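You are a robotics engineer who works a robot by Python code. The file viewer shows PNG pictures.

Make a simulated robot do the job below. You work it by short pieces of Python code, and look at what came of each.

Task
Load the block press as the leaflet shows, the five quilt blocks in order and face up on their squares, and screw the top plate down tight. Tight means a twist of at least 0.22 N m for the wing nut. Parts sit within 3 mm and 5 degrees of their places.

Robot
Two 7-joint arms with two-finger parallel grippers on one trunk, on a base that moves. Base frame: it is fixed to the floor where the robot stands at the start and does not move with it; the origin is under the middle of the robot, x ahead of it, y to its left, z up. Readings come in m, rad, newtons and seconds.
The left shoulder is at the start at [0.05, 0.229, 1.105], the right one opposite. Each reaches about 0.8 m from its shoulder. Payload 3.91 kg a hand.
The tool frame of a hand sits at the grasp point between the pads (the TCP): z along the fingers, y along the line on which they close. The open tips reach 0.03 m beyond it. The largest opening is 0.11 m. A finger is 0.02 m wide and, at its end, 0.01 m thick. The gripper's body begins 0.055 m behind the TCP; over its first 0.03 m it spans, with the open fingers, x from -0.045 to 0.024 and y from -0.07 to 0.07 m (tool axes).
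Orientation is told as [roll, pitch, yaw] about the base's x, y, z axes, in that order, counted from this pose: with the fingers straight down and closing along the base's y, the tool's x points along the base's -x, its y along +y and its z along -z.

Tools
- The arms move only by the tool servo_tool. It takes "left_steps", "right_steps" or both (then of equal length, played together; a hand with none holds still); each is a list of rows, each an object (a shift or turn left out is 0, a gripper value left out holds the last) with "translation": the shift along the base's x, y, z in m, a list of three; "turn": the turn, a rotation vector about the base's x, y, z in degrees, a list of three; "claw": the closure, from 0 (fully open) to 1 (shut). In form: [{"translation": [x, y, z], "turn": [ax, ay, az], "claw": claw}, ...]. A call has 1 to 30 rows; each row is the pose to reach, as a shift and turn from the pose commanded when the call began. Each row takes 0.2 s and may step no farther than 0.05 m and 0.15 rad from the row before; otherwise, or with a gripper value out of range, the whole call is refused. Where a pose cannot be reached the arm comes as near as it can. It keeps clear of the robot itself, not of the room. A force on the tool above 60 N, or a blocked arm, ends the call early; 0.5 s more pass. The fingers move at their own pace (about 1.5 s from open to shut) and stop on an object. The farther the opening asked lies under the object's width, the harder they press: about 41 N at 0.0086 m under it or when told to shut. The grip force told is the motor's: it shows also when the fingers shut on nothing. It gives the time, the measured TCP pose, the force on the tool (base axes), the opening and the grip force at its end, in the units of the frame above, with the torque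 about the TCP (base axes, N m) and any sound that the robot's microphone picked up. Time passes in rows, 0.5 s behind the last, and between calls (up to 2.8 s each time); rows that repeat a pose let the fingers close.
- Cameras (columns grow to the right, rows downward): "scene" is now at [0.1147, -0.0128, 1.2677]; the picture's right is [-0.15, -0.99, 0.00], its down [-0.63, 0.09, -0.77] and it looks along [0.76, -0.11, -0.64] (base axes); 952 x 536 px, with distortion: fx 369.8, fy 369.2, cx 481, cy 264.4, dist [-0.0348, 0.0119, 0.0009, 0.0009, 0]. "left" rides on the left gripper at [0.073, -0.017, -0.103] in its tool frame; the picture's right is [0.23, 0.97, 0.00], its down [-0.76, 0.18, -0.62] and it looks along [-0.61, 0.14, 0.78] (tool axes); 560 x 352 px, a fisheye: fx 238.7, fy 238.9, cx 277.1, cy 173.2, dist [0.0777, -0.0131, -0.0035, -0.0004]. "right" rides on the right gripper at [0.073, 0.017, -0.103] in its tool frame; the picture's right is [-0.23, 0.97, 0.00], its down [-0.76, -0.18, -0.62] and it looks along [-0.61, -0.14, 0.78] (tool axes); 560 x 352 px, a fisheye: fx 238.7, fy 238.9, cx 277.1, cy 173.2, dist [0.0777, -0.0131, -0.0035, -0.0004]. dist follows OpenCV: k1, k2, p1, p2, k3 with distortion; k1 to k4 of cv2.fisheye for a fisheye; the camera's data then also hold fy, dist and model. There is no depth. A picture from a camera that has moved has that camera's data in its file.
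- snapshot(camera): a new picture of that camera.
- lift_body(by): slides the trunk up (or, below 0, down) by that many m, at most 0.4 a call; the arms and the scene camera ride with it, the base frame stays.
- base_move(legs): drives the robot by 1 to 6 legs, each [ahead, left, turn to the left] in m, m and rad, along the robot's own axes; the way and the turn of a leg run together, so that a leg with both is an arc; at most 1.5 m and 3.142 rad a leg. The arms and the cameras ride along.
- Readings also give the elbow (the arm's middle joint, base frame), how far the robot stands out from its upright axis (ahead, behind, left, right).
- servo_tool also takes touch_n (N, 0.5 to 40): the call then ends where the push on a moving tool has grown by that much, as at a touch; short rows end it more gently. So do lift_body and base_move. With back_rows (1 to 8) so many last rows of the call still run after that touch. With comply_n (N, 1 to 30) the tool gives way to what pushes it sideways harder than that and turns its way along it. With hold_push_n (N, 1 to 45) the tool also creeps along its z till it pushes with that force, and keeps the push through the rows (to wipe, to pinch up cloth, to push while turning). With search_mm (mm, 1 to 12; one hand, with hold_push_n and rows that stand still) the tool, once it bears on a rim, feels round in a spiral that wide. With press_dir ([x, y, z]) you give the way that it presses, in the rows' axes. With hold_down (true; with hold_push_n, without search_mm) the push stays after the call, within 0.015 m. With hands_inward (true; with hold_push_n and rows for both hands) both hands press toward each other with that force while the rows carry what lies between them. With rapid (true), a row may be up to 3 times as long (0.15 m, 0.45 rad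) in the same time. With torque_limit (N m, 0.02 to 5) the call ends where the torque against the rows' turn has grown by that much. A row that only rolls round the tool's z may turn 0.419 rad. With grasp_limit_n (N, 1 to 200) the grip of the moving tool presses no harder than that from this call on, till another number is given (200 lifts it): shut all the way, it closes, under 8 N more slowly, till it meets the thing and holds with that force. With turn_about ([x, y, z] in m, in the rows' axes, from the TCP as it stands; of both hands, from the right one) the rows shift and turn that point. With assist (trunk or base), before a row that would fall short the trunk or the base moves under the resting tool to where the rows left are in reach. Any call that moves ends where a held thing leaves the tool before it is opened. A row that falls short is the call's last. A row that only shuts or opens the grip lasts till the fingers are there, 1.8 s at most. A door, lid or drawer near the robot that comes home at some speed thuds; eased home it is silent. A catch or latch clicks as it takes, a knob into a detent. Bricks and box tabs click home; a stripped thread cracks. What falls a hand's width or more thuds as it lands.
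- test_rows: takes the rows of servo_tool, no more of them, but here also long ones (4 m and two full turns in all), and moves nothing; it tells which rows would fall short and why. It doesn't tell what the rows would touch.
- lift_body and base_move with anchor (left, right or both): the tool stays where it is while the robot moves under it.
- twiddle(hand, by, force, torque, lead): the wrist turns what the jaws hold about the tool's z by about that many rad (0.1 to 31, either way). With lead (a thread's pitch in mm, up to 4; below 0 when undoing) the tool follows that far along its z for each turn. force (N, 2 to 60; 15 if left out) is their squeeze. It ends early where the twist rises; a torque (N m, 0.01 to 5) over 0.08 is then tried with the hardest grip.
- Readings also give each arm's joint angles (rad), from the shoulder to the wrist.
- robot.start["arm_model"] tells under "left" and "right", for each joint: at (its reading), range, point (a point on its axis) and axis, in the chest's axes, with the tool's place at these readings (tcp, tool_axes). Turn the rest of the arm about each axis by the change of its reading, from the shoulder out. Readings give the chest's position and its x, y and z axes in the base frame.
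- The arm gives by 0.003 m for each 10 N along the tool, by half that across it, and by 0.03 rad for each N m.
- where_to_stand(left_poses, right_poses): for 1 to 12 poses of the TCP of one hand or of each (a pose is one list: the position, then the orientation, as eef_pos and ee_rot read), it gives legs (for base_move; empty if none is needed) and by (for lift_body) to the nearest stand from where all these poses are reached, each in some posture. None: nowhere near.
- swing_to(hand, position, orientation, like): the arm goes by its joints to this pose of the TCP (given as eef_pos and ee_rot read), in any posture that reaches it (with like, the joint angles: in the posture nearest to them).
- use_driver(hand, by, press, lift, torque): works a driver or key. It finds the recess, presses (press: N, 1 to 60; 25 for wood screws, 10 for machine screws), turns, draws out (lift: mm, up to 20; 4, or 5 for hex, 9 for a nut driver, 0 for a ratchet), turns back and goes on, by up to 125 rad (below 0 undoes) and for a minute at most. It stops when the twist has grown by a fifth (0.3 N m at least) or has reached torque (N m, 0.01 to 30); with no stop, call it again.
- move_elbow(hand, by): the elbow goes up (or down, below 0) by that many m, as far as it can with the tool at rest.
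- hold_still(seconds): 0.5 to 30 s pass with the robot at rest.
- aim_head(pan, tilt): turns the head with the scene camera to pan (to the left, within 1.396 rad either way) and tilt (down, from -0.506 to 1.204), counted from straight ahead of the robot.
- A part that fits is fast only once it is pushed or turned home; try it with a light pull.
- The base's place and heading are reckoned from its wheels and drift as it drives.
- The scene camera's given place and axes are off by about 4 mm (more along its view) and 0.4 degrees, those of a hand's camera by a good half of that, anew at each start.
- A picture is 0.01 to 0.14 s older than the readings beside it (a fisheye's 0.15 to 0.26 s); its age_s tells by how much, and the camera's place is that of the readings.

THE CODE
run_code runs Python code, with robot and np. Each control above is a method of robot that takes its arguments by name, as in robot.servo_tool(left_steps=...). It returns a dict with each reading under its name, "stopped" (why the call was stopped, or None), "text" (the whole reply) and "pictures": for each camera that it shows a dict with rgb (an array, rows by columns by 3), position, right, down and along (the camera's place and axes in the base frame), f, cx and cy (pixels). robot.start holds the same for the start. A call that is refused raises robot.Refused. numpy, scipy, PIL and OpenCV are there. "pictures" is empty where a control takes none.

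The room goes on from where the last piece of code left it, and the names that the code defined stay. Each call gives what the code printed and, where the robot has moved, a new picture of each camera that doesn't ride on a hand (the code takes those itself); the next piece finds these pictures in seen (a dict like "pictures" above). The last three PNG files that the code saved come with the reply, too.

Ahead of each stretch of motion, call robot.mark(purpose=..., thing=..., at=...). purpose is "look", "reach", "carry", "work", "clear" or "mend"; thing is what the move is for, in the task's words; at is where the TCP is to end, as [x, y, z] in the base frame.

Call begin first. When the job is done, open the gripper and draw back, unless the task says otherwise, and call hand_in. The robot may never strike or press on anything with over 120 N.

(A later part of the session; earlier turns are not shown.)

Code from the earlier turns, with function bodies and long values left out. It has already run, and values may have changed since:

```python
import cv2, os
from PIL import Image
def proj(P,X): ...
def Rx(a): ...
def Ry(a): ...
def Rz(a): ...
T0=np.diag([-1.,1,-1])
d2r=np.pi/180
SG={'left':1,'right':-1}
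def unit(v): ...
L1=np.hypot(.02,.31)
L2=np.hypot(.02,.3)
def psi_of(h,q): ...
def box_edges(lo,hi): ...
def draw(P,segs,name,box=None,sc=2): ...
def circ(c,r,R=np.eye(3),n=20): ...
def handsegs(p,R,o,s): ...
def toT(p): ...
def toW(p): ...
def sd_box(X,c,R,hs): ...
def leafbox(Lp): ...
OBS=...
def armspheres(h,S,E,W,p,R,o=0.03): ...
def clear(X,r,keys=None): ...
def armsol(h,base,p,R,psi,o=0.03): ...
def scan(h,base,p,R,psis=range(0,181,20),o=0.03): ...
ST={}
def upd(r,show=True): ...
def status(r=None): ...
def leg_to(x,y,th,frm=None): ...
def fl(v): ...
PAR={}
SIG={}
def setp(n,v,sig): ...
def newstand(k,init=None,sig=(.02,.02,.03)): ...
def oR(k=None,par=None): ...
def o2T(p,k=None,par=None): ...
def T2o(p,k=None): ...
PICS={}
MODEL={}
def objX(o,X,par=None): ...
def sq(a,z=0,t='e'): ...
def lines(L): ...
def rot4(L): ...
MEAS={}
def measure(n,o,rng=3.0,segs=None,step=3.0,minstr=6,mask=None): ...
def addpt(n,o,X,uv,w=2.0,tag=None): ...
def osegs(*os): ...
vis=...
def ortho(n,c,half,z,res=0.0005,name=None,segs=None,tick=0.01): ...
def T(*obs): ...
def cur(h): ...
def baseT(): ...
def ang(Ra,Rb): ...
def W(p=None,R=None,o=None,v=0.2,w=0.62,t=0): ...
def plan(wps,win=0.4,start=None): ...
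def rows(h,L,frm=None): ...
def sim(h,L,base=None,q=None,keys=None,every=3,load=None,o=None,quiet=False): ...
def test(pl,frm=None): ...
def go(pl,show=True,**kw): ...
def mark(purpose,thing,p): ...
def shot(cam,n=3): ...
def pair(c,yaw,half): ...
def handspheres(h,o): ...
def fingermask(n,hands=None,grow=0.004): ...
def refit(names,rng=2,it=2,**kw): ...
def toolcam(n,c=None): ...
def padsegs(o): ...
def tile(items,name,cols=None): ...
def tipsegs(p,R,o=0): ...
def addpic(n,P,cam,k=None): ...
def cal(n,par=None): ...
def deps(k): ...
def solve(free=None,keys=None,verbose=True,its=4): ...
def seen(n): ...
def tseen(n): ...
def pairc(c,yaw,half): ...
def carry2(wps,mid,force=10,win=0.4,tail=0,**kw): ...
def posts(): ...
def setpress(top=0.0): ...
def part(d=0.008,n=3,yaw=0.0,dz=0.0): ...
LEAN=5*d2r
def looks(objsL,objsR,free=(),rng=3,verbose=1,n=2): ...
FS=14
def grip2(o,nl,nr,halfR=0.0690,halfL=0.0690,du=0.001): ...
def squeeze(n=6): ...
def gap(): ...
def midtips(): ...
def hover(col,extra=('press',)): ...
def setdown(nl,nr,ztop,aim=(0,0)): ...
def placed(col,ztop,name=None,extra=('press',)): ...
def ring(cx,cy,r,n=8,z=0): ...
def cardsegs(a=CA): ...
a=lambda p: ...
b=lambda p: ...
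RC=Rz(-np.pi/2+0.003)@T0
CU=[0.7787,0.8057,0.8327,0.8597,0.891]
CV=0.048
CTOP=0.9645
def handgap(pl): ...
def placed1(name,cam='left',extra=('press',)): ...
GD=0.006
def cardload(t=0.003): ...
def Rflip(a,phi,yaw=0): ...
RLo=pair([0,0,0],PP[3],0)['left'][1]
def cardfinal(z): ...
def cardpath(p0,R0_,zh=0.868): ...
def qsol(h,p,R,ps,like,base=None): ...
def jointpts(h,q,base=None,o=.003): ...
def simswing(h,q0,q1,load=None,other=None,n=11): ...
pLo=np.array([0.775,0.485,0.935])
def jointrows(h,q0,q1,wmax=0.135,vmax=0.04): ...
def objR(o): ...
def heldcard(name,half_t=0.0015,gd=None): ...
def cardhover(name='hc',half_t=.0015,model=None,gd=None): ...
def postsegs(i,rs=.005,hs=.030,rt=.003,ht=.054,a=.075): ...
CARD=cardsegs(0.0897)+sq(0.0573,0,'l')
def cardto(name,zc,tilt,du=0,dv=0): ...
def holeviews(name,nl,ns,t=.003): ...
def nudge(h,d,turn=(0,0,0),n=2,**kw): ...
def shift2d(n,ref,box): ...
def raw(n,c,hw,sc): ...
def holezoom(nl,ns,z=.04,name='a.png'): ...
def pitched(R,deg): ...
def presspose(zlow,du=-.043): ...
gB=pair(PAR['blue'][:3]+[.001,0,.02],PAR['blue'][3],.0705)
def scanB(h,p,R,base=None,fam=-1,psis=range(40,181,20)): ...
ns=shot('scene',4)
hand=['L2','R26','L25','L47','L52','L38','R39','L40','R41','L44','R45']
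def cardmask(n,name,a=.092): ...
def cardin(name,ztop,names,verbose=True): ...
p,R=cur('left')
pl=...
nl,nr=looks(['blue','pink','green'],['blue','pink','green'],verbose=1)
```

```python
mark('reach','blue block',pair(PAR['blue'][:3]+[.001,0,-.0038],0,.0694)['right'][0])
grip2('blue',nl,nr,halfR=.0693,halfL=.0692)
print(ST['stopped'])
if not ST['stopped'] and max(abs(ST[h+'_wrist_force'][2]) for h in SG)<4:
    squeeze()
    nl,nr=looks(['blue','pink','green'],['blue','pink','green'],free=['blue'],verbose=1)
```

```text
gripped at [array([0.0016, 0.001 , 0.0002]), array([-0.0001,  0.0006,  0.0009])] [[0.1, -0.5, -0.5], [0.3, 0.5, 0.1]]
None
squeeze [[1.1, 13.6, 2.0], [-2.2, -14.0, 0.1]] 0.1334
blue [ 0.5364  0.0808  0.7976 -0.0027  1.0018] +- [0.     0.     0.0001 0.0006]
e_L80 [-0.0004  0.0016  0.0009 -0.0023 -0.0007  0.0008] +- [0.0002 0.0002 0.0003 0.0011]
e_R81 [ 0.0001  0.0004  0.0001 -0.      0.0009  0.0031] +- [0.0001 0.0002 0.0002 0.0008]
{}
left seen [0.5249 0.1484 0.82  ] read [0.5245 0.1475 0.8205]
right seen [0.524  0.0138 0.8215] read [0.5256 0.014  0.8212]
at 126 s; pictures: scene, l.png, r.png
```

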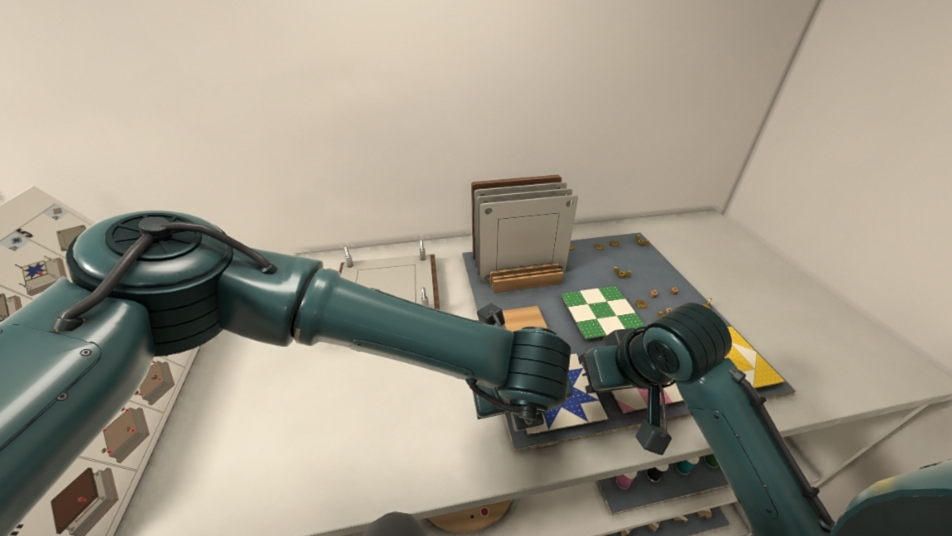

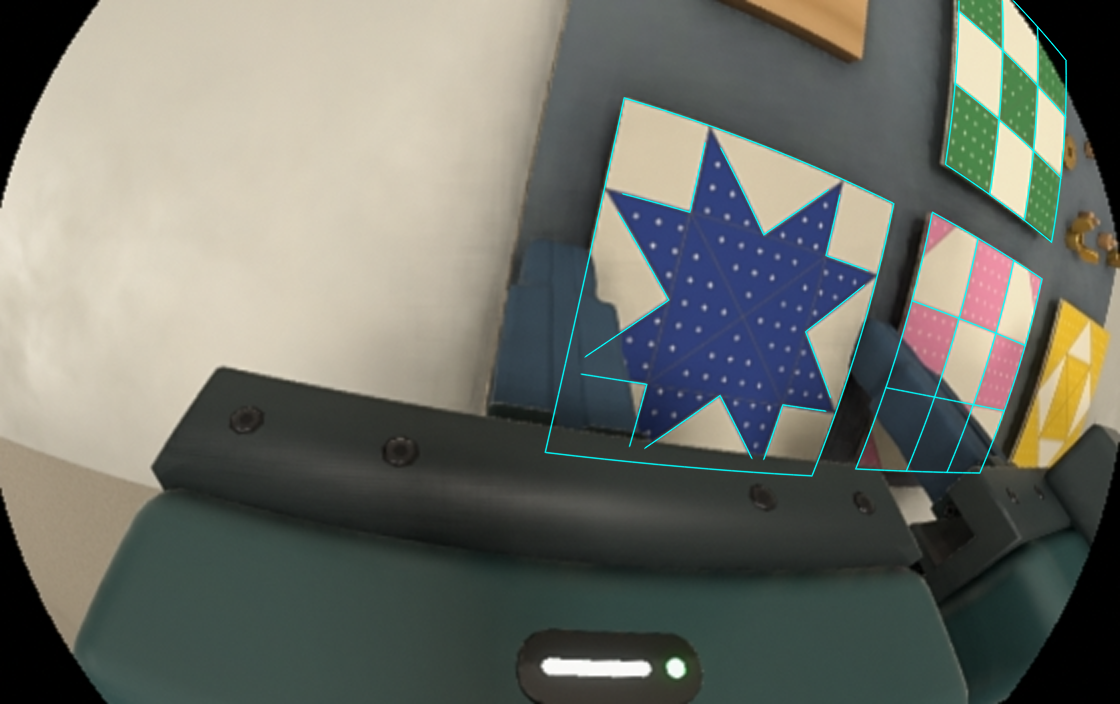

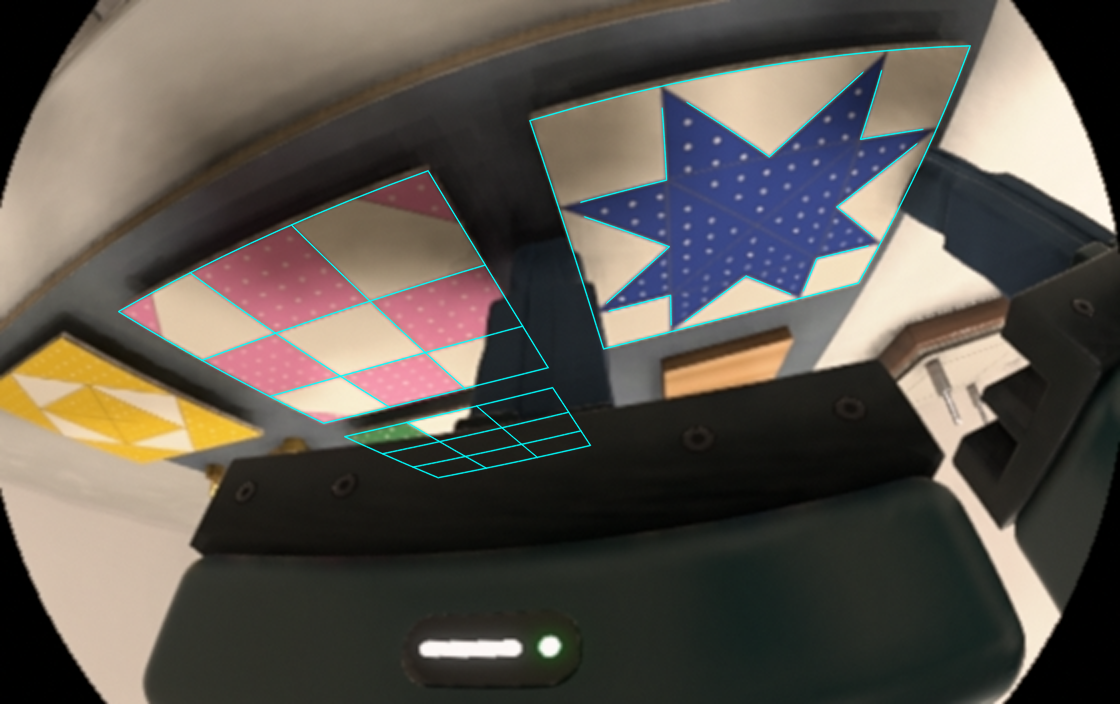

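```python
off=PAR['blue'][:3]-midtips(); print(off)
def simcarry(cs,c0,yaws):
    for h in SG:
        p,R=cur(h); L=plan({h:[W(c+Rz(y)@(p-c0),Rz(y)@R,v=.1) for c,y in zip(cs,yaws)]})[h]; sim(h,L,quiet=True)
c0=PAR['blue'][:3].copy(); PP=PAR['press']; dy=PP[3]-PAR['blue'][3]
setpress(.007)
simcarry([c0+[0,0,.015],np.array([.70,.22,.876]),np.r_[PP[:2],.876],np.r_[PP[:2],.814]],c0,[0,dy/2,dy,dy])
mark('carry','blue block',cur('right')[0]+[.70,.22,.876]-c0)
carry2([(np.array([0,0,.016]),0.,.035),(np.array([.70,.22,.876])-c0,dy/2,.047)],c0,force=FS)
print(gap())
nl=shot('left',1); draw(cal(nl),[],'l.png',None,2)
```

```text
[-0.0014  0.      0.0038]
left 25 rows; margin 0.27 dmax 0.556 {'leaf': (0.143, 24), 'rack': (0.157, 13), 'wall': (0.14, 21), 'rwall': (0.684, 0), 'table': (0.009, 0), 'press': (0.001, 24), 'post0': (0.038, 12), 'post1': (0.03, 24), 'post2': (0.06, 22), 'post3': (0.134, 24)}
right 25 rows; margin 0.10 dmax 0.581 {'leaf': (0.341, 24), 'rack': (0.055, 18), 'wall': (0.167, 21), 'rwall': (0.444, 1), 'table': (0.01, 0), 'press': (0.001, 24), 'post0': (0.03, 24), 'post1': (0.095, 24), 'post2': (0.134, 24), 'post3': (0.059, 24)}
t 132.1 stopped: None base [0.165, 0.2441, -0.107] chest z 1.1083
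  left [0.7199 0.2013 0.8975] [  4.1  24.8 174.3] F [2.5, 13.6, -0.3] T [0.31, -0.08, 0.12] open 0.0 grip 31.2 
     q [1.691, 0.283, -1.855, 1.517, -1.85, 1.133, 1.335] psi 75
  right [0.7007 0.0703 0.8984] [  4.7 -24.8 -11.2] F [-2.5, -14.2, -0.8] T [-0.35, 0.05, -0.14] open 0.0 grip 32.0 
     q [0.705, 0.066, -0.401, 1.695, 0.216, -1.894, 0.524] psi 163
  >> left joints allow a turn about the tool's z of: [4.363, -1.745]
  >> right joints allow a turn about the tool's z of: [1.745, -4.189]
  >> stops so far: 1
0.1324
at 132 s; pictures: scene, l.png
```

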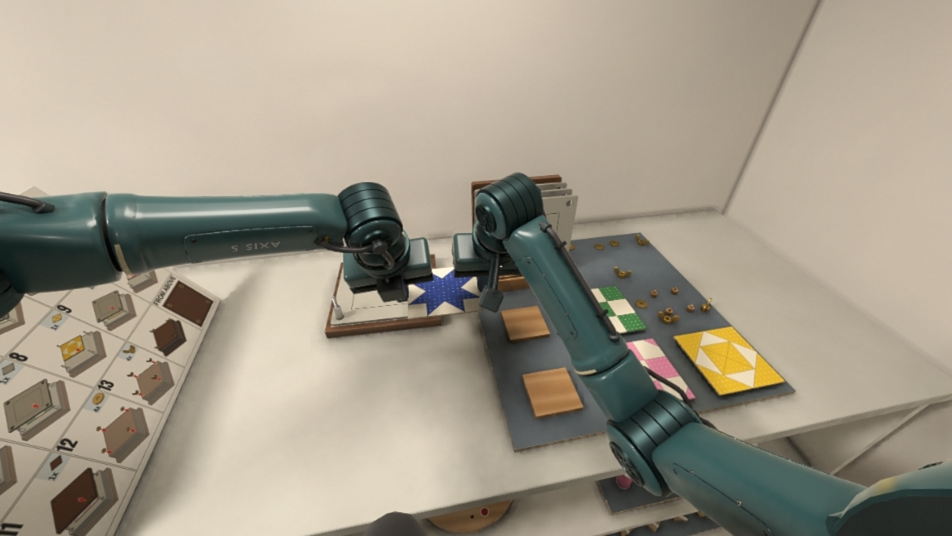

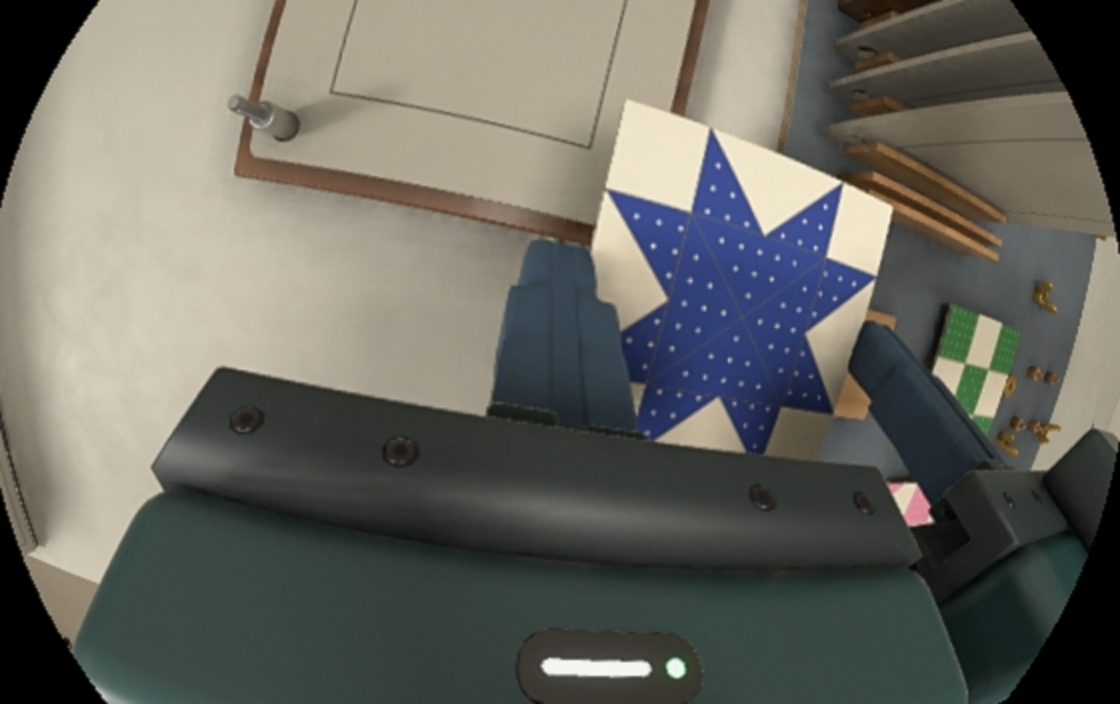

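```python
def hull(n,name,a,k=None):
    k=PICS[n]['mask'].copy() if k is None else k.copy()
    cv2.fillConvexPoly(k,cv2.convexHull(np.clip(proj(cal(n),objX(name,np.vstack([np.linspace(p,q,8) for p,q,t in sq(a)]))),-2000,3000).astype(np.int32)),1); return k
def blockfit(name,card,tilt=True,cams=('left','right'),rng=3):
    ns_=[shot(c,3) for c in cams]
    for n in ns_: fingermask(n); SIG['e_'+n][:]=[.001]*3+[.002]*3; vis[n]=[]
    for it in range(3):
        for n in ns_:
            measure(n,name,rng if it==0 else 2,mask=PICS[n]['mask'])
            k=hull(n,name,.061); measure(n,card,3 if it==0 else 2,mask=k,minstr=3)
            measure(n,'rim',3 if it==0 else 2,mask=hull(n,card,.091,k),minstr=8)
        solve([name]+['e_'+n for n in ns_],verbose=(it==2))
    for n in ns_: draw(cal(n),osegs(name,card,'rim'),n[0].lower()+'.png'); del MEAS[(n,name)]
    for ref in ('press',card):
        d=PAR[name][:4]-PAR[ref][:4]; print(name,'-',ref,': mm',(d[:3]*1000).round(1),'deg %.2f'%np.degrees(d[3]))
    return ns_
def hover2(col,card):
    m=midtips()+off; setp('held',[*m,PAR['press'][3],1.002,0,0],[.01,.01,.01,.05,.0005,.05,.05]); MODEL['held']=MODEL[col]
    ns_=blockfit('held',card); print('lowest tips',[round((tseen(n)[0]+tseen(n)[1][:,2]*.03)[2]-.005,4) for n in ns_]); return ns_
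def placed2(col,card,cams=('left','right')):
    name=col+'_in'; PP=PAR['press']; setp(name,[PP[0],PP[1],PAR[card][2]+.003,PP[3],1.002],[.01,.01,.002,.05,.0005]); MODEL[name]=MODEL[col]
    return blockfit(name,card,cams=cams,rng=4)
m=midtips()+off; print(m)
tg=np.r_[PP[:2]+[.002,.0004],.876]
mark('carry','blue block',cur('right')[0]+tg-m-[0,0,.05])
carry2([(tg-m,dy/2,.047),(tg-m-[0,0,.05],dy/2,.04)],m,force=FS,tail=2)
print(gap())
nl,nr=hover2('blue','c1')
```

```text
[0.7015 0.2193 0.8746]
t 137.7 stopped: None base [0.165, 0.2441, -0.107] chest z 1.1083
  left [0.8461 0.2928 0.8479] [  4.   24.8 173. ] F [2.1, 14.3, 0.6] T [0.28, -0.01, 0.13] open 0.0 grip 31.4 
     q [1.52, 0.307, -1.805, 0.988, -1.719, 0.962, 0.749] psi 79
  right [0.8265 0.1611 0.8495] [  4.2 -24.9 -11.9] F [-2.8, -14.7, 1.1] T [-0.32, 0.02, -0.14] open 0.0 grip 31.8 
     q [1.052, -0.222, -0.464, 0.759, 0.127, -1.388, 0.569] psi 163
  >> left_mean force: [2.14, 13.86, -0.55]
  >> right_mean force: [-2.01, -14.18, -0.29]
  >> left joints allow a turn about the tool's z of: [3.665, -2.269]
  >> right joints allow a turn about the tool's z of: [1.92, -3.84]
  >> stops so far: 1
0.1332
held [ 0.8169  0.3242  0.8256 -0.0454  1.0016  0.0071  0.0131] +- [0.0002 0.0001 0.0002 0.0015]
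e_L83 [ 0.0012  0.0008 -0.001   0.002   0.0016 -0.0009] +- [0.0003 0.0003 0.0003 0.0015]
e_R84 [ 0.0009 -0.0011 -0.0001  0.0002  0.001  -0.0005] +- [0.0002 0.0003 0.0003 0.0016]
{}
held - press : mm [ 2.6  1.3 27.9] deg -0.25
held - c1 : mm [ 2.5  0.9 20.7] deg -0.31
lowest tips [np.float64(0.8158), np.float64(0.8167)]
at 138 s; pictures: scene, l.png, r.png
```

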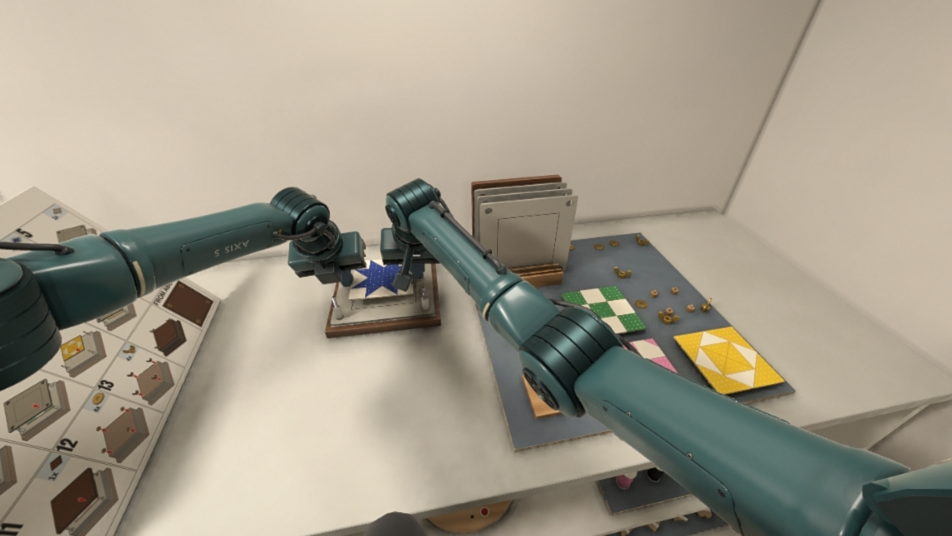

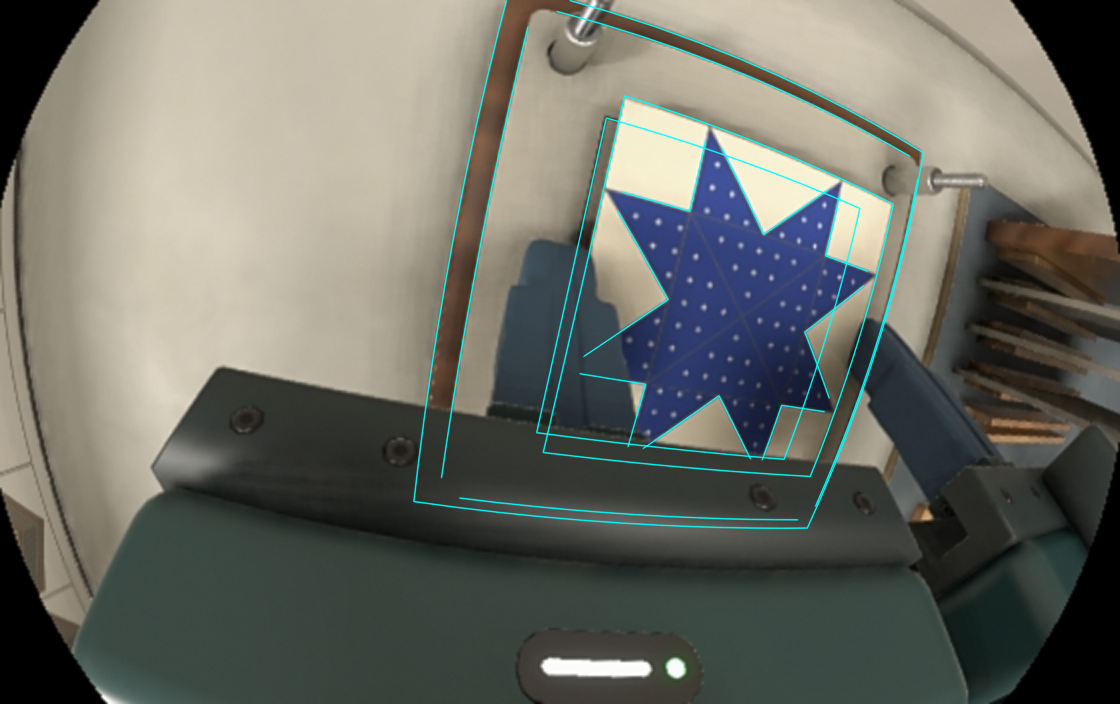

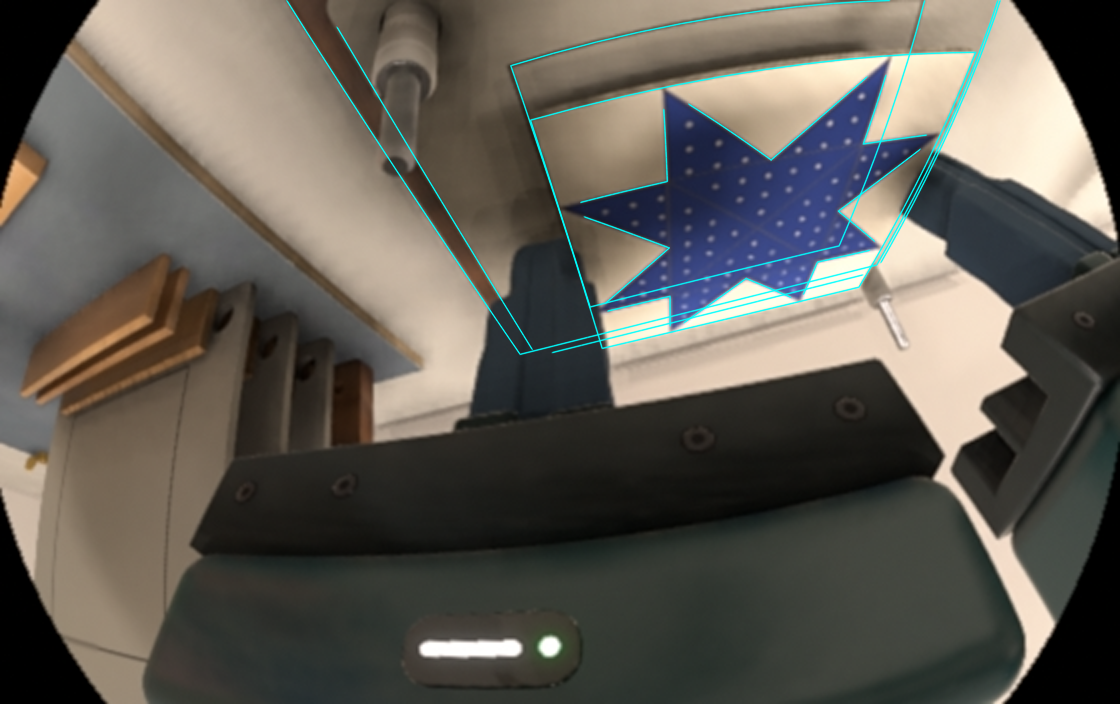

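```python
mark('carry','blue block',cur('right')[0]+[0,0,-.010])
setdown(nl,nr,.8054,aim=(.0018,.0004))
mark('clear','blue block',cur('right')[0]+[0,-.008,.0015])
part(0.013,3,PP[3],0.0015); upd(robot.hold_still(0.5))
nl,nr=placed2('blue','c1')
```

```text
shift [-0.0008 -0.0009 -0.0096]
t 139.5 stopped: None base [0.165, 0.2441, -0.107] chest z 1.1083
  left [0.8454 0.2926 0.8381] [  4.   24.8 173. ] F [2.4, 13.2, 0.4] T [0.31, 0.0, 0.1] open 0.0 grip 32.0 
     q [1.503, 0.3, -1.81, 0.977, -1.73, 0.946, 0.752] psi 78
  right [0.8252 0.1589 0.8395] [  4.4 -24.9 -11.8] F [-2.7, -14.9, -0.3] T [-0.32, 0.02, -0.1] open 0.0 grip 31.6 
     q [1.04, -0.22, -0.464, 0.749, 0.124, -1.365, 0.567] psi 163
  >> left joints allow a turn about the tool's z of: [3.665, -2.269]
  >> right joints allow a turn about the tool's z of: [1.92, -3.84]
  >> stops so far: 1
Traceback (most recent call last):
  File "code92", line 4, in <module>
    part(0.013,3,PP[3],0.0015); upd(robot.hold_still(0.5))
                                    ~~~~~~~~~~~~~~~~^^^^^
TypeError: Robot.__getattr__.<locals>.call() takes 0 positional arguments but 1 was given
at 141 s; pictures: scene
```

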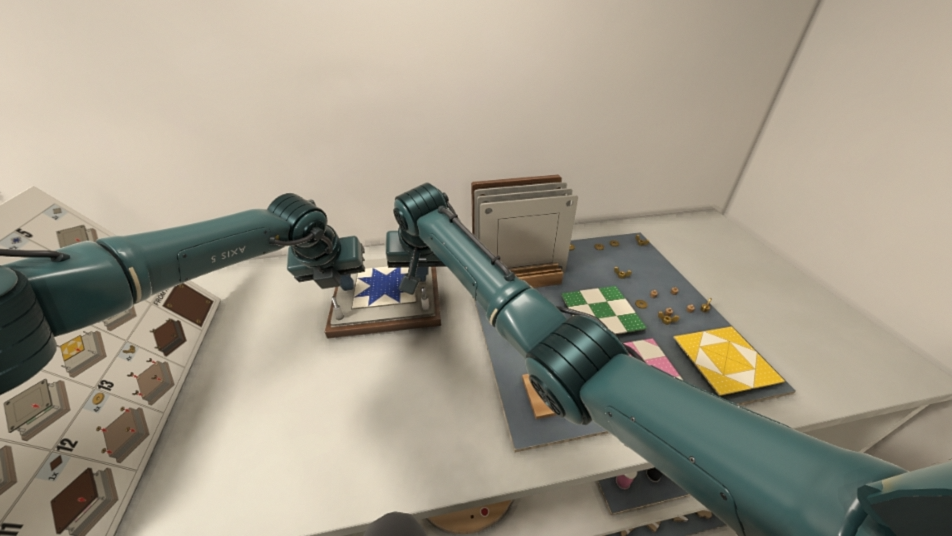

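```python
status(); print(gap())
nl,nr=placed2('blue','c1')
```

```text
t 140.7 stopped: None base [0.165, 0.2441, -0.107] chest z 1.1083
  left [0.8437 0.2956 0.8415] [  5.   24.8 173. ] F [0.7, -0.3, 0.3] T [0.01, 0.0, -0.01] open 0.0 grip 31.8 
     q [1.506, 0.323, -1.801, 1.002, -1.719, 0.941, 0.744] psi 79
  right [0.823  0.1554 0.8447] [  5.6 -24.9 -11.6] F [-0.4, -1.0, 0.1] T [0.01, 0.03, -0.01] open 0.0 grip 31.8 
     q [1.016, -0.199, -0.456, 0.812, 0.143, -1.386, 0.548] psi 163
  >> left joints allow a turn about the tool's z of: [3.665, -2.269]
  >> right joints allow a turn about the tool's z of: [1.92, -3.84]
  >> stops so far: 1
0.1418
blue_in [ 0.8142  0.3226  0.8074 -0.0394  1.0017] +- [0.0002 0.0001 0.0002 0.0014]
e_L85 [ 0.      0.0001 -0.0009  0.0014  0.0015 -0.0003] +- [0.0004 0.0003 0.0003 0.0016]
e_R86 [ 0.0004  0.0003  0.     -0.0001 -0.0005 -0.0003] +- [0.0002 0.0003 0.0003 0.0013]
{}
blue_in - press : mm [-0.1 -0.4  9.7] deg 0.10
blue_in - c1 : mm [-0.2 -0.8  2.5] deg 0.04
at 141 s; pictures: l.png, r.png
```

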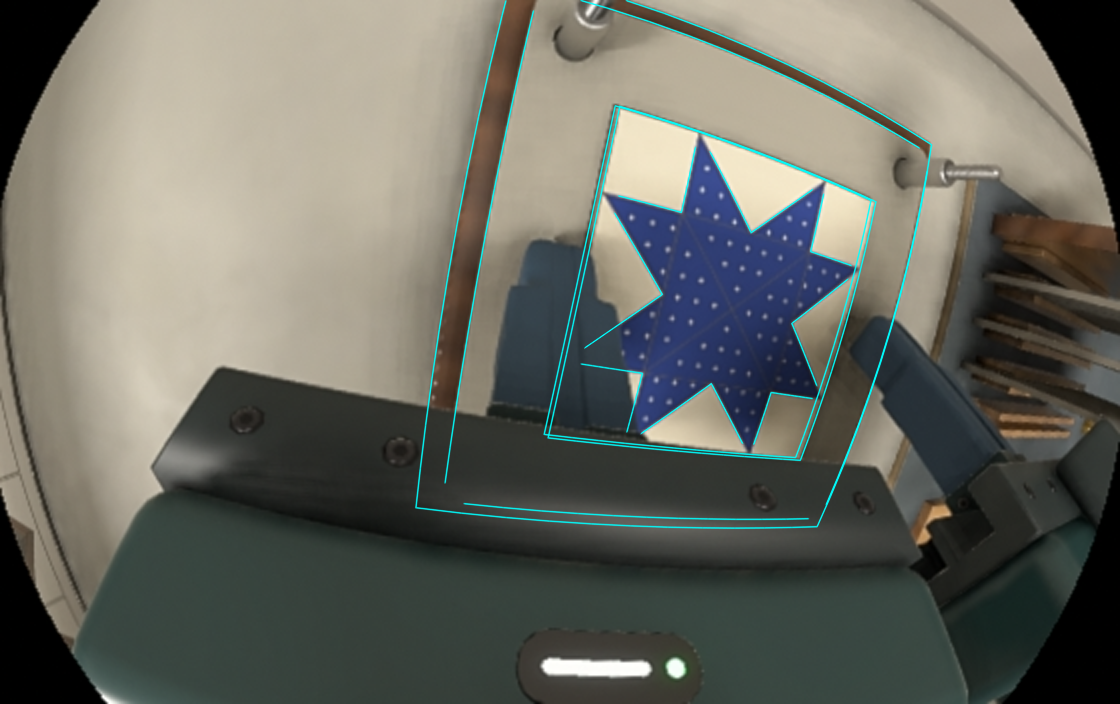

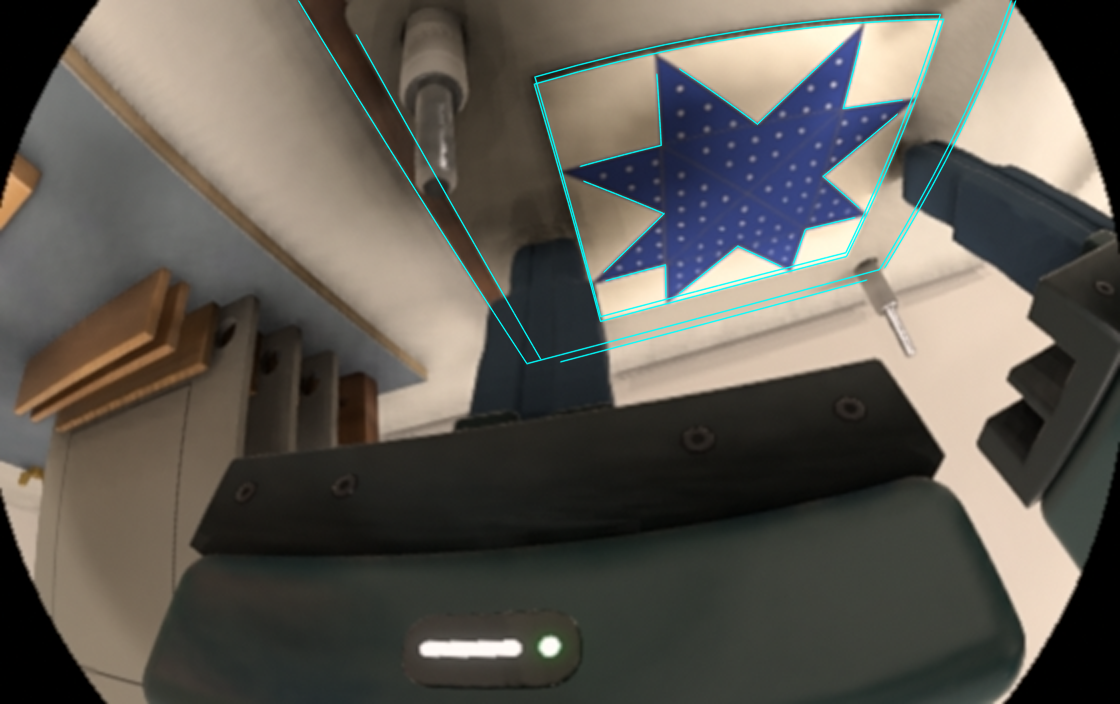

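```python
print([ (k,ST[k]) for k in ST if k.startswith(('stands','trunk'))]); print(ST['text'])
for h in SG:
    p,R=cur(h); b_=baseT(); S_=np.array([b_[0],b_[1],b_[3]])+Rz(b_[2])@[.05,.229*SG[h],0]; W_=p-.19*R[:,2]; n_=unit(W_-S_); d0=np.linalg.norm(W_-S_)
    ds=np.arange(.590,.6161,.002); print(h,d0,ds)
    test({h:[(p+n_*(d-d0),R,None) for d in ds]})
print(L1+L2)
```

```text
[('trunk travel left (down, up)', [-0.328, 0.175]), ('stands out', [0.713, 0.295, 0.379, 0.295])]
clock: 140.7
left_eef_pos: [0.8437, 0.2956, 0.8415]
left_ee_rot: [0.087, 0.432, 3.019]
left_wrist_force: [0.7, -0.3, 0.3]
left_wrist_torque: [0.01, 0.0, -0.01]
left_opening: 0.0
left_grasp_force: 31.8
left_joint angles: [1.506, 0.323, -1.801, 1.002, -1.719, 0.941, 0.744]
left_elbow: [0.5475, 0.5133, 1.0842]
right_eef_pos: [0.823, 0.1554, 0.8447]
right_ee_rot: [0.097, -0.434, -0.203]
right_wrist_force: [-0.4, -1.0, 0.1]
right_wrist_torque: [0.01, 0.03, -0.01]
right_opening: 0.0
right_grasp_force: 31.8
right_joint angles: [1.016, -0.199, -0.456, 0.812, 0.143, -1.386, 0.548]
right_elbow: [0.4597, 0.0535, 0.9655]
left joints allow a turn about the tool's z of: [3.665, -2.269]
right joints allow a turn about the tool's z of: [1.92, -3.84]
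trunk travel left (down, up): [-0.328, 0.175]
robot x, y, heading: [0.165, 0.2441, -0.107]
stands out: [0.713, 0.295, 0.379, 0.295]
chest position: [0.1664, 0.2445, 1.1083]
chest axes: [[0.994, -0.1092, 0.0], [0.1092, 0.994, 0.0], [0.0, 0.0, 1.0]]
head pan, tilt: [-0.201, 0.66]
stops so far: 1
left 0.5537688641908224 [0.59  0.592 0.594 0.596 0.598 0.6   0.602 0.604 0.606 0.608 0.61  0.612 0.614 0.616]
test: left hand would fall short: row 13, 14 (row 13: the arm is stretched; short by 0.004 m and 0.0 rad; the last pose is in reach with the trunk moved by -0.05 m; with assist the robot looks for a place from which the rows are in reach)
right 0.5757366669879822 [0.59  0.592 0.594 0.596 0.598 0.6   0.602 0.604 0.606 0.608 0.61  0.612 0.614 0.616]
test: right hand would fall short: row 13, 14 (row 13: the arm is stretched; short by 0.004 m and 0.0 rad; the last pose is in reach with the trunk moved by -0.05 m; with assist the robot looks for a place from which the rows are in reach)
0.6113104189076395
at 141 s; pictures: scene
```

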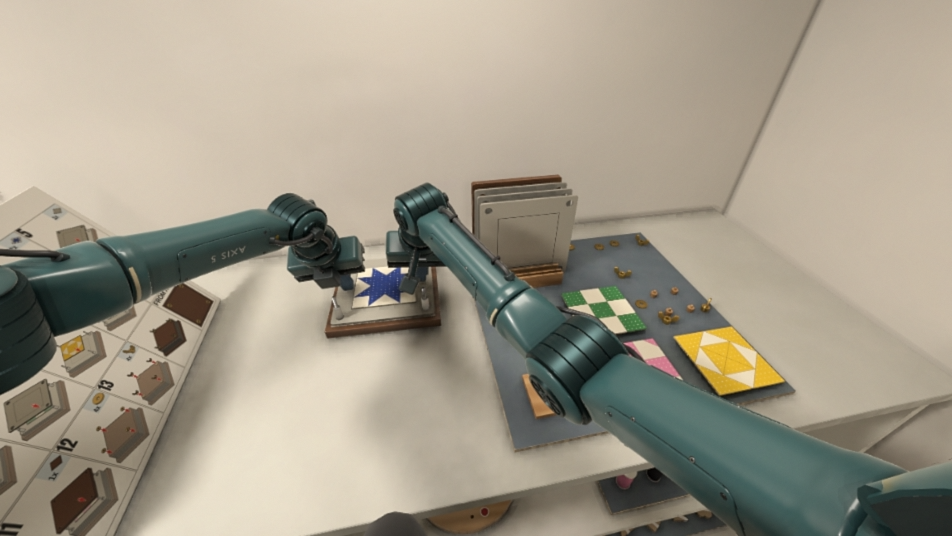

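```python
print([k for k in PICS][:30], robot.start.get('stands out'))
ims=[np.clip(PICS[n]['rgb'],0,255).astype(np.uint8) for n in ('L0','R0','L2','R2')]
Image.fromarray(np.vstack([np.hstack(ims[:2]),np.hstack(ims[2:])])).save('a.png')
ims=[np.clip(PICS[n]['rgb'],0,255).astype(np.uint8) for n in ('S0','S1')]
Image.fromarray(np.vstack(ims)).save('b.png')
```

```text
['S0', 'L0', 'R0', 'S1', 'S2', 'L2', 'R2', 'L11', 'S12', 'S13', 'L14', 'R15', 'S16', 'L17', 'R18', 'L19', 'R20', 'L21', 'R22', 'L23', 'R24', 'L25', 'R26', 'S27', 'L28', 'R29', 'L30', 'R31', 'L32', 'R33'] [0.558, 0.295, 0.464, 0.494]
at 141 s; pictures: a.png, b.png
```

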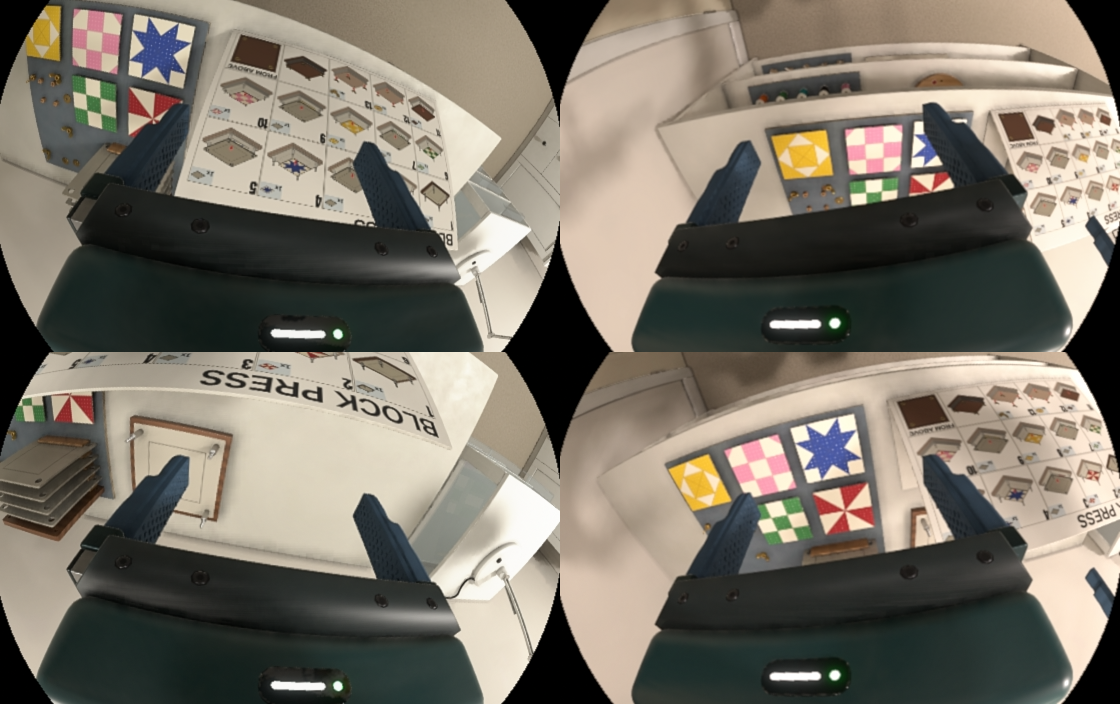

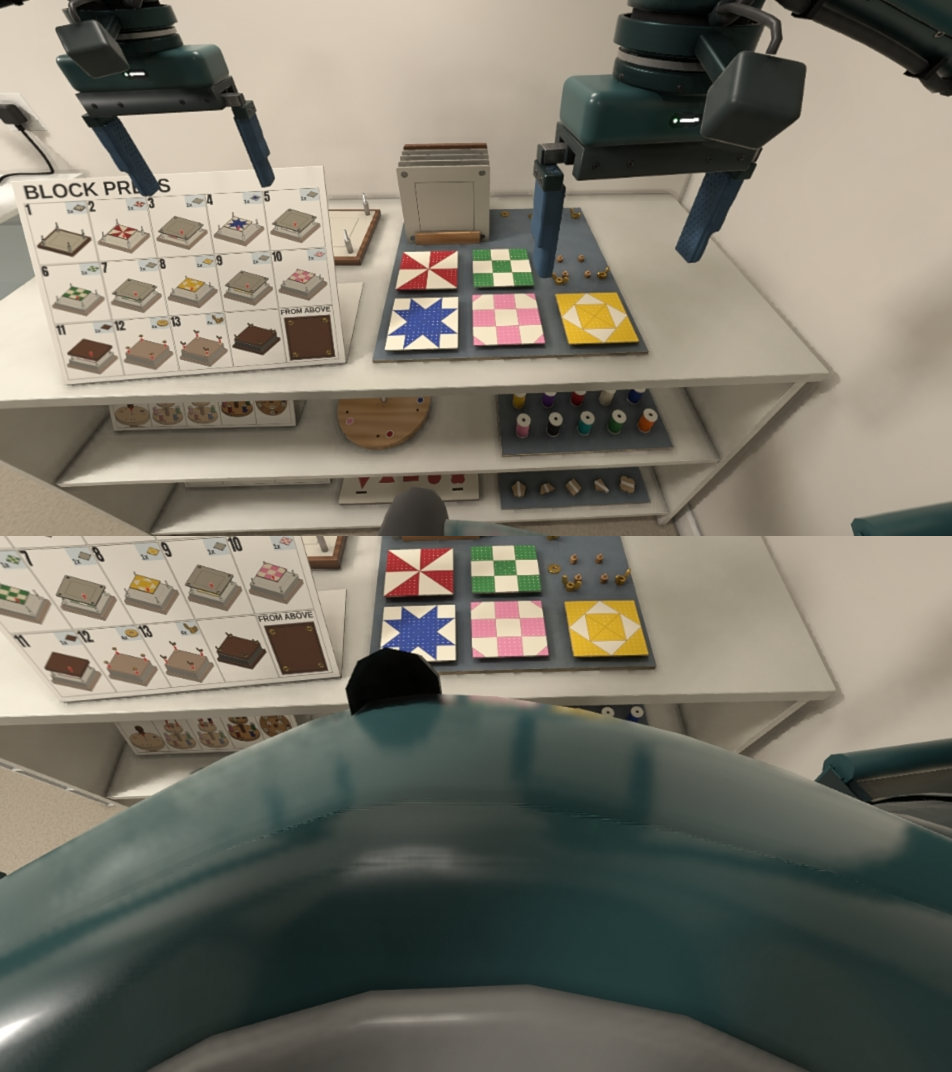

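```python
def wr(p,R): return p-.19*R[:,2]
def pairT(c,yaw,half,tilt):
    out={}
    for h in SG:
        R=Rz(yaw)@Rx(-SG[h]*LEAN)@Ry(-tilt*d2r)@Rz(np.pi if h=='left' else 0)@T0
        out[h]=(np.array(c)+Rz(yaw)@[0,SG[h]*half,0]-0.03*R[:,2],R)
    return out
def need(names,tilt=25):
    out=[]
    for n in names:
        if n in('green','yellow','pink'):
            g=pairT(PAR[n][:3]-[0,0,.004],0,.0694,tilt); out+=[(n,h,wr(*g[h])) for h in SG]
        elif n=='press':
            for z in (.815,.872):
                g=pairT(np.r_[PP[:2]+[.002,0],z],PP[3],.069,tilt); out+=[(n,h,wr(*g[h])) for h in SG]
        elif n[0]=='c':
            for dz in (0,.036): out.append((n,'right',np.array([CU[int(n[1])-1],CV,CTOP+GD+.19+dz])))
            out.append((n+'put','right',wr(*cardfinal(.836))))
    return out
def dists(N,b_):
    return [(n,h,np.linalg.norm(w-(np.array([b_[0],b_[1],b_[3]])+Rz(b_[2])@[.05,.229*SG[h],0]))) for n,h,w in N]
def beststand(names,tilt=25,zs=(1.109,),u=.134):
    N=need(names,tilt); best=min(((max(d for _,_,d in dists(N,(u,v,th*d2r,z))),v,th,z) for v in np.arange(0.05,.35,.005) for th in range(0,50) for z in zs))
    b_=(u,best[1],best[2]*d2r,best[3]); D={}
    for n,h,d in dists(N,b_): D[n+h[0]]=max(D.get(n+h[0],0),round(float(d),3))
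    print(names,tilt,np.round(best,3),D)
print(CU,CV)
for t in (25,30):
    beststand(['c2','green','press'],t); beststand(['c2','green','press','yellow'],t); beststand(['c2','green','press','c3'],t); beststand(['c3','yellow','press'],t); beststand(['c2','green','press','yellow','c3'],t);beststand(['c4','pink','press'],t)
beststand(['c4']); beststand(['c5'])
```

```text
[0.7787, 0.8057, 0.8327, 0.8597, 0.891] 0.048
['c2', 'green', 'press'] 25 [ 0.595  0.165 11.     1.109] {'c2r': 0.594, 'c2putr': 0.561, 'greenl': 0.593, 'greenr': 0.389, 'pressl': 0.595, 'pressr': 0.58}
['c2', 'green', 'press', 'yellow'] 25 [ 0.598  0.14  11.     1.109] {'c2r': 0.598, 'c2putr': 0.578, 'greenl': 0.577, 'greenr': 0.383, 'pressl': 0.597, 'pressr': 0.593, 'yellowl': 0.595, 'yellowr': 0.332}
['c2', 'green', 'press', 'c3'] 25 [ 0.608  0.17  14.     1.109] {'c2r': 0.581, 'c2putr': 0.548, 'greenl': 0.605, 'greenr': 0.381, 'pressl': 0.607, 'pressr': 0.566, 'c3r': 0.608, 'c3putr': 0.548}
['c3', 'yellow', 'press'] 25 [ 0.611  0.15  14.     1.109] {'c3r': 0.611, 'c3putr': 0.562, 'yellowl': 0.61, 'yellowr': 0.335, 'pressl': 0.608, 'pressr': 0.576}
['c2', 'green', 'press', 'yellow', 'c3'] 25 [ 0.611  0.15  14.     1.109] {'c2r': 0.585, 'c2putr': 0.562, 'greenl': 0.593, 'greenr': 0.376, 'pressl': 0.608, 'pressr': 0.576, 'yellowl': 0.61, 'yellowr': 0.335, 'c3r': 0.611, 'c3putr': 0.562}
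['c4', 'pink', 'press'] 25 [ 0.62   0.2   17.     1.109] {'c4r': 0.619, 'c4putr': 0.518, 'pinkl': 0.537, 'pinkr': 0.27, 'pressl': 0.62, 'pressr': 0.539}
['c2', 'green', 'press'] 30 [ 0.588  0.16  13.     1.109] {'c2r': 0.587, 'c2putr': 0.558, 'greenl': 0.585, 'greenr': 0.368, 'pressl': 0.588, 'pressr': 0.563}
['c2', 'green', 'press', 'yellow'] 30 [ 0.591  0.135 13.     1.109] {'c2r': 0.591, 'c2putr': 0.575, 'greenl': 0.57, 'greenr': 0.363, 'pressl': 0.59, 'pressr': 0.576, 'yellowl': 0.589, 'yellowr': 0.318}
['c2', 'green', 'press', 'c3'] 30 [ 0.601  0.17  16.     1.109] {'c2r': 0.574, 'c2putr': 0.541, 'greenl': 0.601, 'greenr': 0.363, 'pressl': 0.6, 'pressr': 0.546, 'c3r': 0.6, 'c3putr': 0.541}
['c3', 'yellow', 'press'] 30 [ 0.604  0.145 16.     1.109] {'c3r': 0.604, 'c3putr': 0.559, 'yellowl': 0.603, 'yellowr': 0.323, 'pressl': 0.601, 'pressr': 0.559}
['c2', 'green', 'press', 'yellow', 'c3'] 30 [ 0.604  0.145 16.     1.109] {'c2r': 0.578, 'c2putr': 0.559, 'greenl': 0.585, 'greenr': 0.356, 'pressl': 0.601, 'pressr': 0.559, 'yellowl': 0.603, 'yellowr': 0.323, 'c3r': 0.604, 'c3putr': 0.559}
['c4', 'pink', 'press'] 30 [ 0.612  0.2   19.     1.109] {'c4r': 0.612, 'c4putr': 0.511, 'pinkl': 0.534, 'pinkr': 0.259, 'pressl': 0.612, 'pressr': 0.519}
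['c4'] 25 [ 0.527  0.16  49.     1.109] {'c4r': 0.527, 'c4putr': 0.439}
['c5'] 25 [ 0.558  0.16  49.     1.109] {'c5r': 0.558, 'c5putr': 0.439}
at 141 s; pictures: none, as the robot has not moved
```

```python
def rel(pose,b_new,b_old=None):
    """world pose to command now so that it equals `pose` once the base stands at b_new"""
    b_old=b_old or baseT(); M=Rz(b_old[2]-b_new[2]); return M@(pose[0]-[b_new[0],b_new[1],0])+[b_old[0],b_old[1],0],M@pose[1]
def setrack(k):
    lo=CU[k]-.002; hi=CU[4]+.007; OBS['rack']=(np.array([(lo+hi)/2,CV,.876]),np.eye(3),np.array([(hi-lo)/2,.0897,.089]))
    OBS['rails']=(np.array([.835,CV,.8025]),np.eye(3),np.array([.072,.062,.015]))
setrack(1); setpress(.010)
BN=(.134,.165,11*d2r,1.109)
preC=(np.array([CU[1],CV,CTOP+GD+.036]),RC); print(Rflip(0,-90).round(2),RC.round(2))
gr=rel(preC,BN); gl=rel((pLo,RLo),BN); print(gr[0],gl[0],baseT())
pR,RR=cur('right'); pL,RL_=cur('left')
pl=plan({'right':[W(pR+[-.004,-.003,.03],v=.1),W([.76,.22,.975],Rflip(20,-25),o=.016),W([.755,.16,1.03],Rflip(10,-55)),W(*gr)],
         'left':[W(pL+[-.004,.003,.03],v=.1),W(*gl),W(),W()]})
q=sim('right',pl['right']); ql=sim('left',pl['left'],quiet=True); print(handgap(pl)); test(pl)
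p0=np.array([CU[1],CV,CTOP+GD]); setrack(2)
pc=plan({'right':cardpath(p0,RC,.872)},start={'right':(p0,RC)})
sim('right',pc['right'],base=BN,q=qsol('right',p0,RC,psi_of('right',q)/d2r,q,BN),load=cardload(),o=.004); setrack(1)
```

```text
[[-0.  1.  0.]
 [ 1.  0.  0.]
 [ 0.  0. -1.]] [[-0.  1.  0.]
 [ 1.  0.  0.]
 [ 0.  0. -1.]]
[0.777  0.026  1.0065] [0.8254 0.4614 0.935 ] (np.float64(0.1372871327434776), np.float64(0.26192074346846766), np.float64(0.011149497314337944), np.float64(1.1083))
   0 [0.799 0.252 0.85 ] [ 1.02 -0.2  -0.45  0.83  0.15 -1.41  0.55] psi 163 d 0.574 dq 0.02
   3 [0.78  0.237 0.918] [ 1.06 -0.17 -0.43  1.02  0.15 -1.67  0.7 ] psi 163 d 0.553 dq 0.12
   6 [0.759 0.203 0.99 ] [ 1.18 -0.14 -0.37  1.08  0.2  -1.94  1.01] psi 163 d 0.544 dq 0.10
   9 [0.756 0.164 1.024] [ 1.38  0.08 -0.69  0.99  0.72 -1.97  1.48] psi 139 d 0.556 dq 0.20
   12 [0.764 0.106 1.021] [ 1.5   0.23 -0.93  0.89  1.02 -1.9   1.79] psi 124 d 0.568 dq 0.08
   15 [0.773 0.047 1.01 ] [ 1.53  0.27 -0.94  0.71  1.03 -1.9   1.96] psi 124 d 0.586 dq 0.07
   17 [0.777 0.026 1.006] [ 1.55  0.27 -0.95  0.61  1.03 -1.89  2.  ] psi 124 d 0.594 dq 0.03
right 18 rows; margin 0.03 dmax 0.594 {'leaf': (0.351, 0), 'rack': (0.015, 17), 'wall': (0.155, 17), 'rwall': (0.499, 16), 'table': (0.033, 0), 'press': (0.011, 0), 'post0': (0.039, 0), 'post1': (0.106, 0), 'post2': (0.14, 1), 'post3': (0.06, 0), 'rails': (0.113, 0)}
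left 18 rows; margin 0.73 dmax 0.566 {'leaf': (0.117, 4), 'rack': (0.207, 0), 'wall': (0.114, 6), 'rwall': (0.934, 0), 'table': (0.03, 0), 'press': (0.007, 0), 'post0': (0.102, 0), 'post1': (0.036, 0), 'post2': (0.063, 2), 'post3': (0.144, 0), 'rails': (0.249, 0)}
[0.038, 0.042, 0.06, 0.088, 0.121, 0.148, 0.165, 0.181, 0.188, 0.196, 0.208, 0.223, 0.235, 0.251, 0.269, 0.288, 0.305, 0.312]
test: every row is in reach
   0 [0.806 0.048 0.975] [ 1.48  0.29 -0.94  0.66  1.02 -1.85  2.02] psi 124 d 0.590 dq 0.01
   3 [0.788 0.053 1.013] [ 1.54  0.36 -1.04  0.81  1.17 -1.91  2.12] psi 118 d 0.576 dq 0.16
   6 [0.71  0.079 1.025] [ 1.56  0.56 -1.21  1.38  1.41 -1.88  2.4 ] psi 106 d 0.497 dq 0.15
   9 [0.665 0.116 1.027] [ 1.56  0.56 -1.23  1.7   1.28 -1.87  2.38] psi 103 d 0.432 dq 0.10
   12 [0.622 0.152 1.029] [ 1.61  0.53 -1.33  1.94  1.17 -1.83  2.35] psi 97 d 0.377 dq 0.07
   15 [0.602 0.185 1.024] [ 1.7   0.42 -1.49  2.03  1.05 -1.81  2.24] psi 88 d 0.357 dq 0.06
   18 [0.604 0.215 1.012] [ 1.77  0.28 -1.67  1.99  0.93 -1.8   2.06] psi 79 d 0.366 dq 0.06
   21 [0.607 0.243 1.001] [ 1.83  0.15 -1.84  1.95  0.81 -1.77  1.89] psi 70 d 0.375 dq 0.06
   24 [0.612 0.271 0.988] [ 1.87  0.02 -2.    1.89  0.71 -1.72  1.7 ] psi 61 d 0.389 dq 0.07
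   27 [0.632 0.288 0.965] [ 1.88 -0.13 -2.15  1.74  0.7  -1.7   1.46] psi 52 d 0.425 dq 0.08
   30 [0.651 0.303 0.943] [ 1.85 -0.28 -2.32  1.57  0.68 -1.67  1.22] psi 43 d 0.460 dq 0.09
   33 [0.672 0.319 0.92 ] [ 1.69 -0.3  -2.36  1.4   0.48 -1.69  0.85] psi 46 d 0.493 dq 0.11
   36 [0.702 0.325 0.889] [ 1.53 -0.28 -2.35  1.2   0.32 -1.61  0.72] psi 52 d 0.526 dq 0.07
   39 [0.719 0.327 0.872] [ 1.47 -0.3  -2.37  1.08  0.3  -1.54  0.72] psi 52 d 0.544 dq 0.01
   40 [0.719 0.327 0.872] [ 1.47 -0.3  -2.37  1.08  0.3  -1.54  0.72] psi 52 d 0.544 dq 0.00
right 41 rows; margin 0.10 dmax 0.591 {'leaf': (0.234, 39), 'rack': (0.011, 0), 'wall': (0.083, 40), 'rwall': (0.382, 8), 'table': (0.005, 0), 'press': (0.024, 20), 'post0': (0.016, 23), 'post1': (0.02, 39), 'post2': (0.02, 39), 'post3': (0.02, 39), 'rails': (-0.015, 1)}
at 141 s; pictures: scene
```

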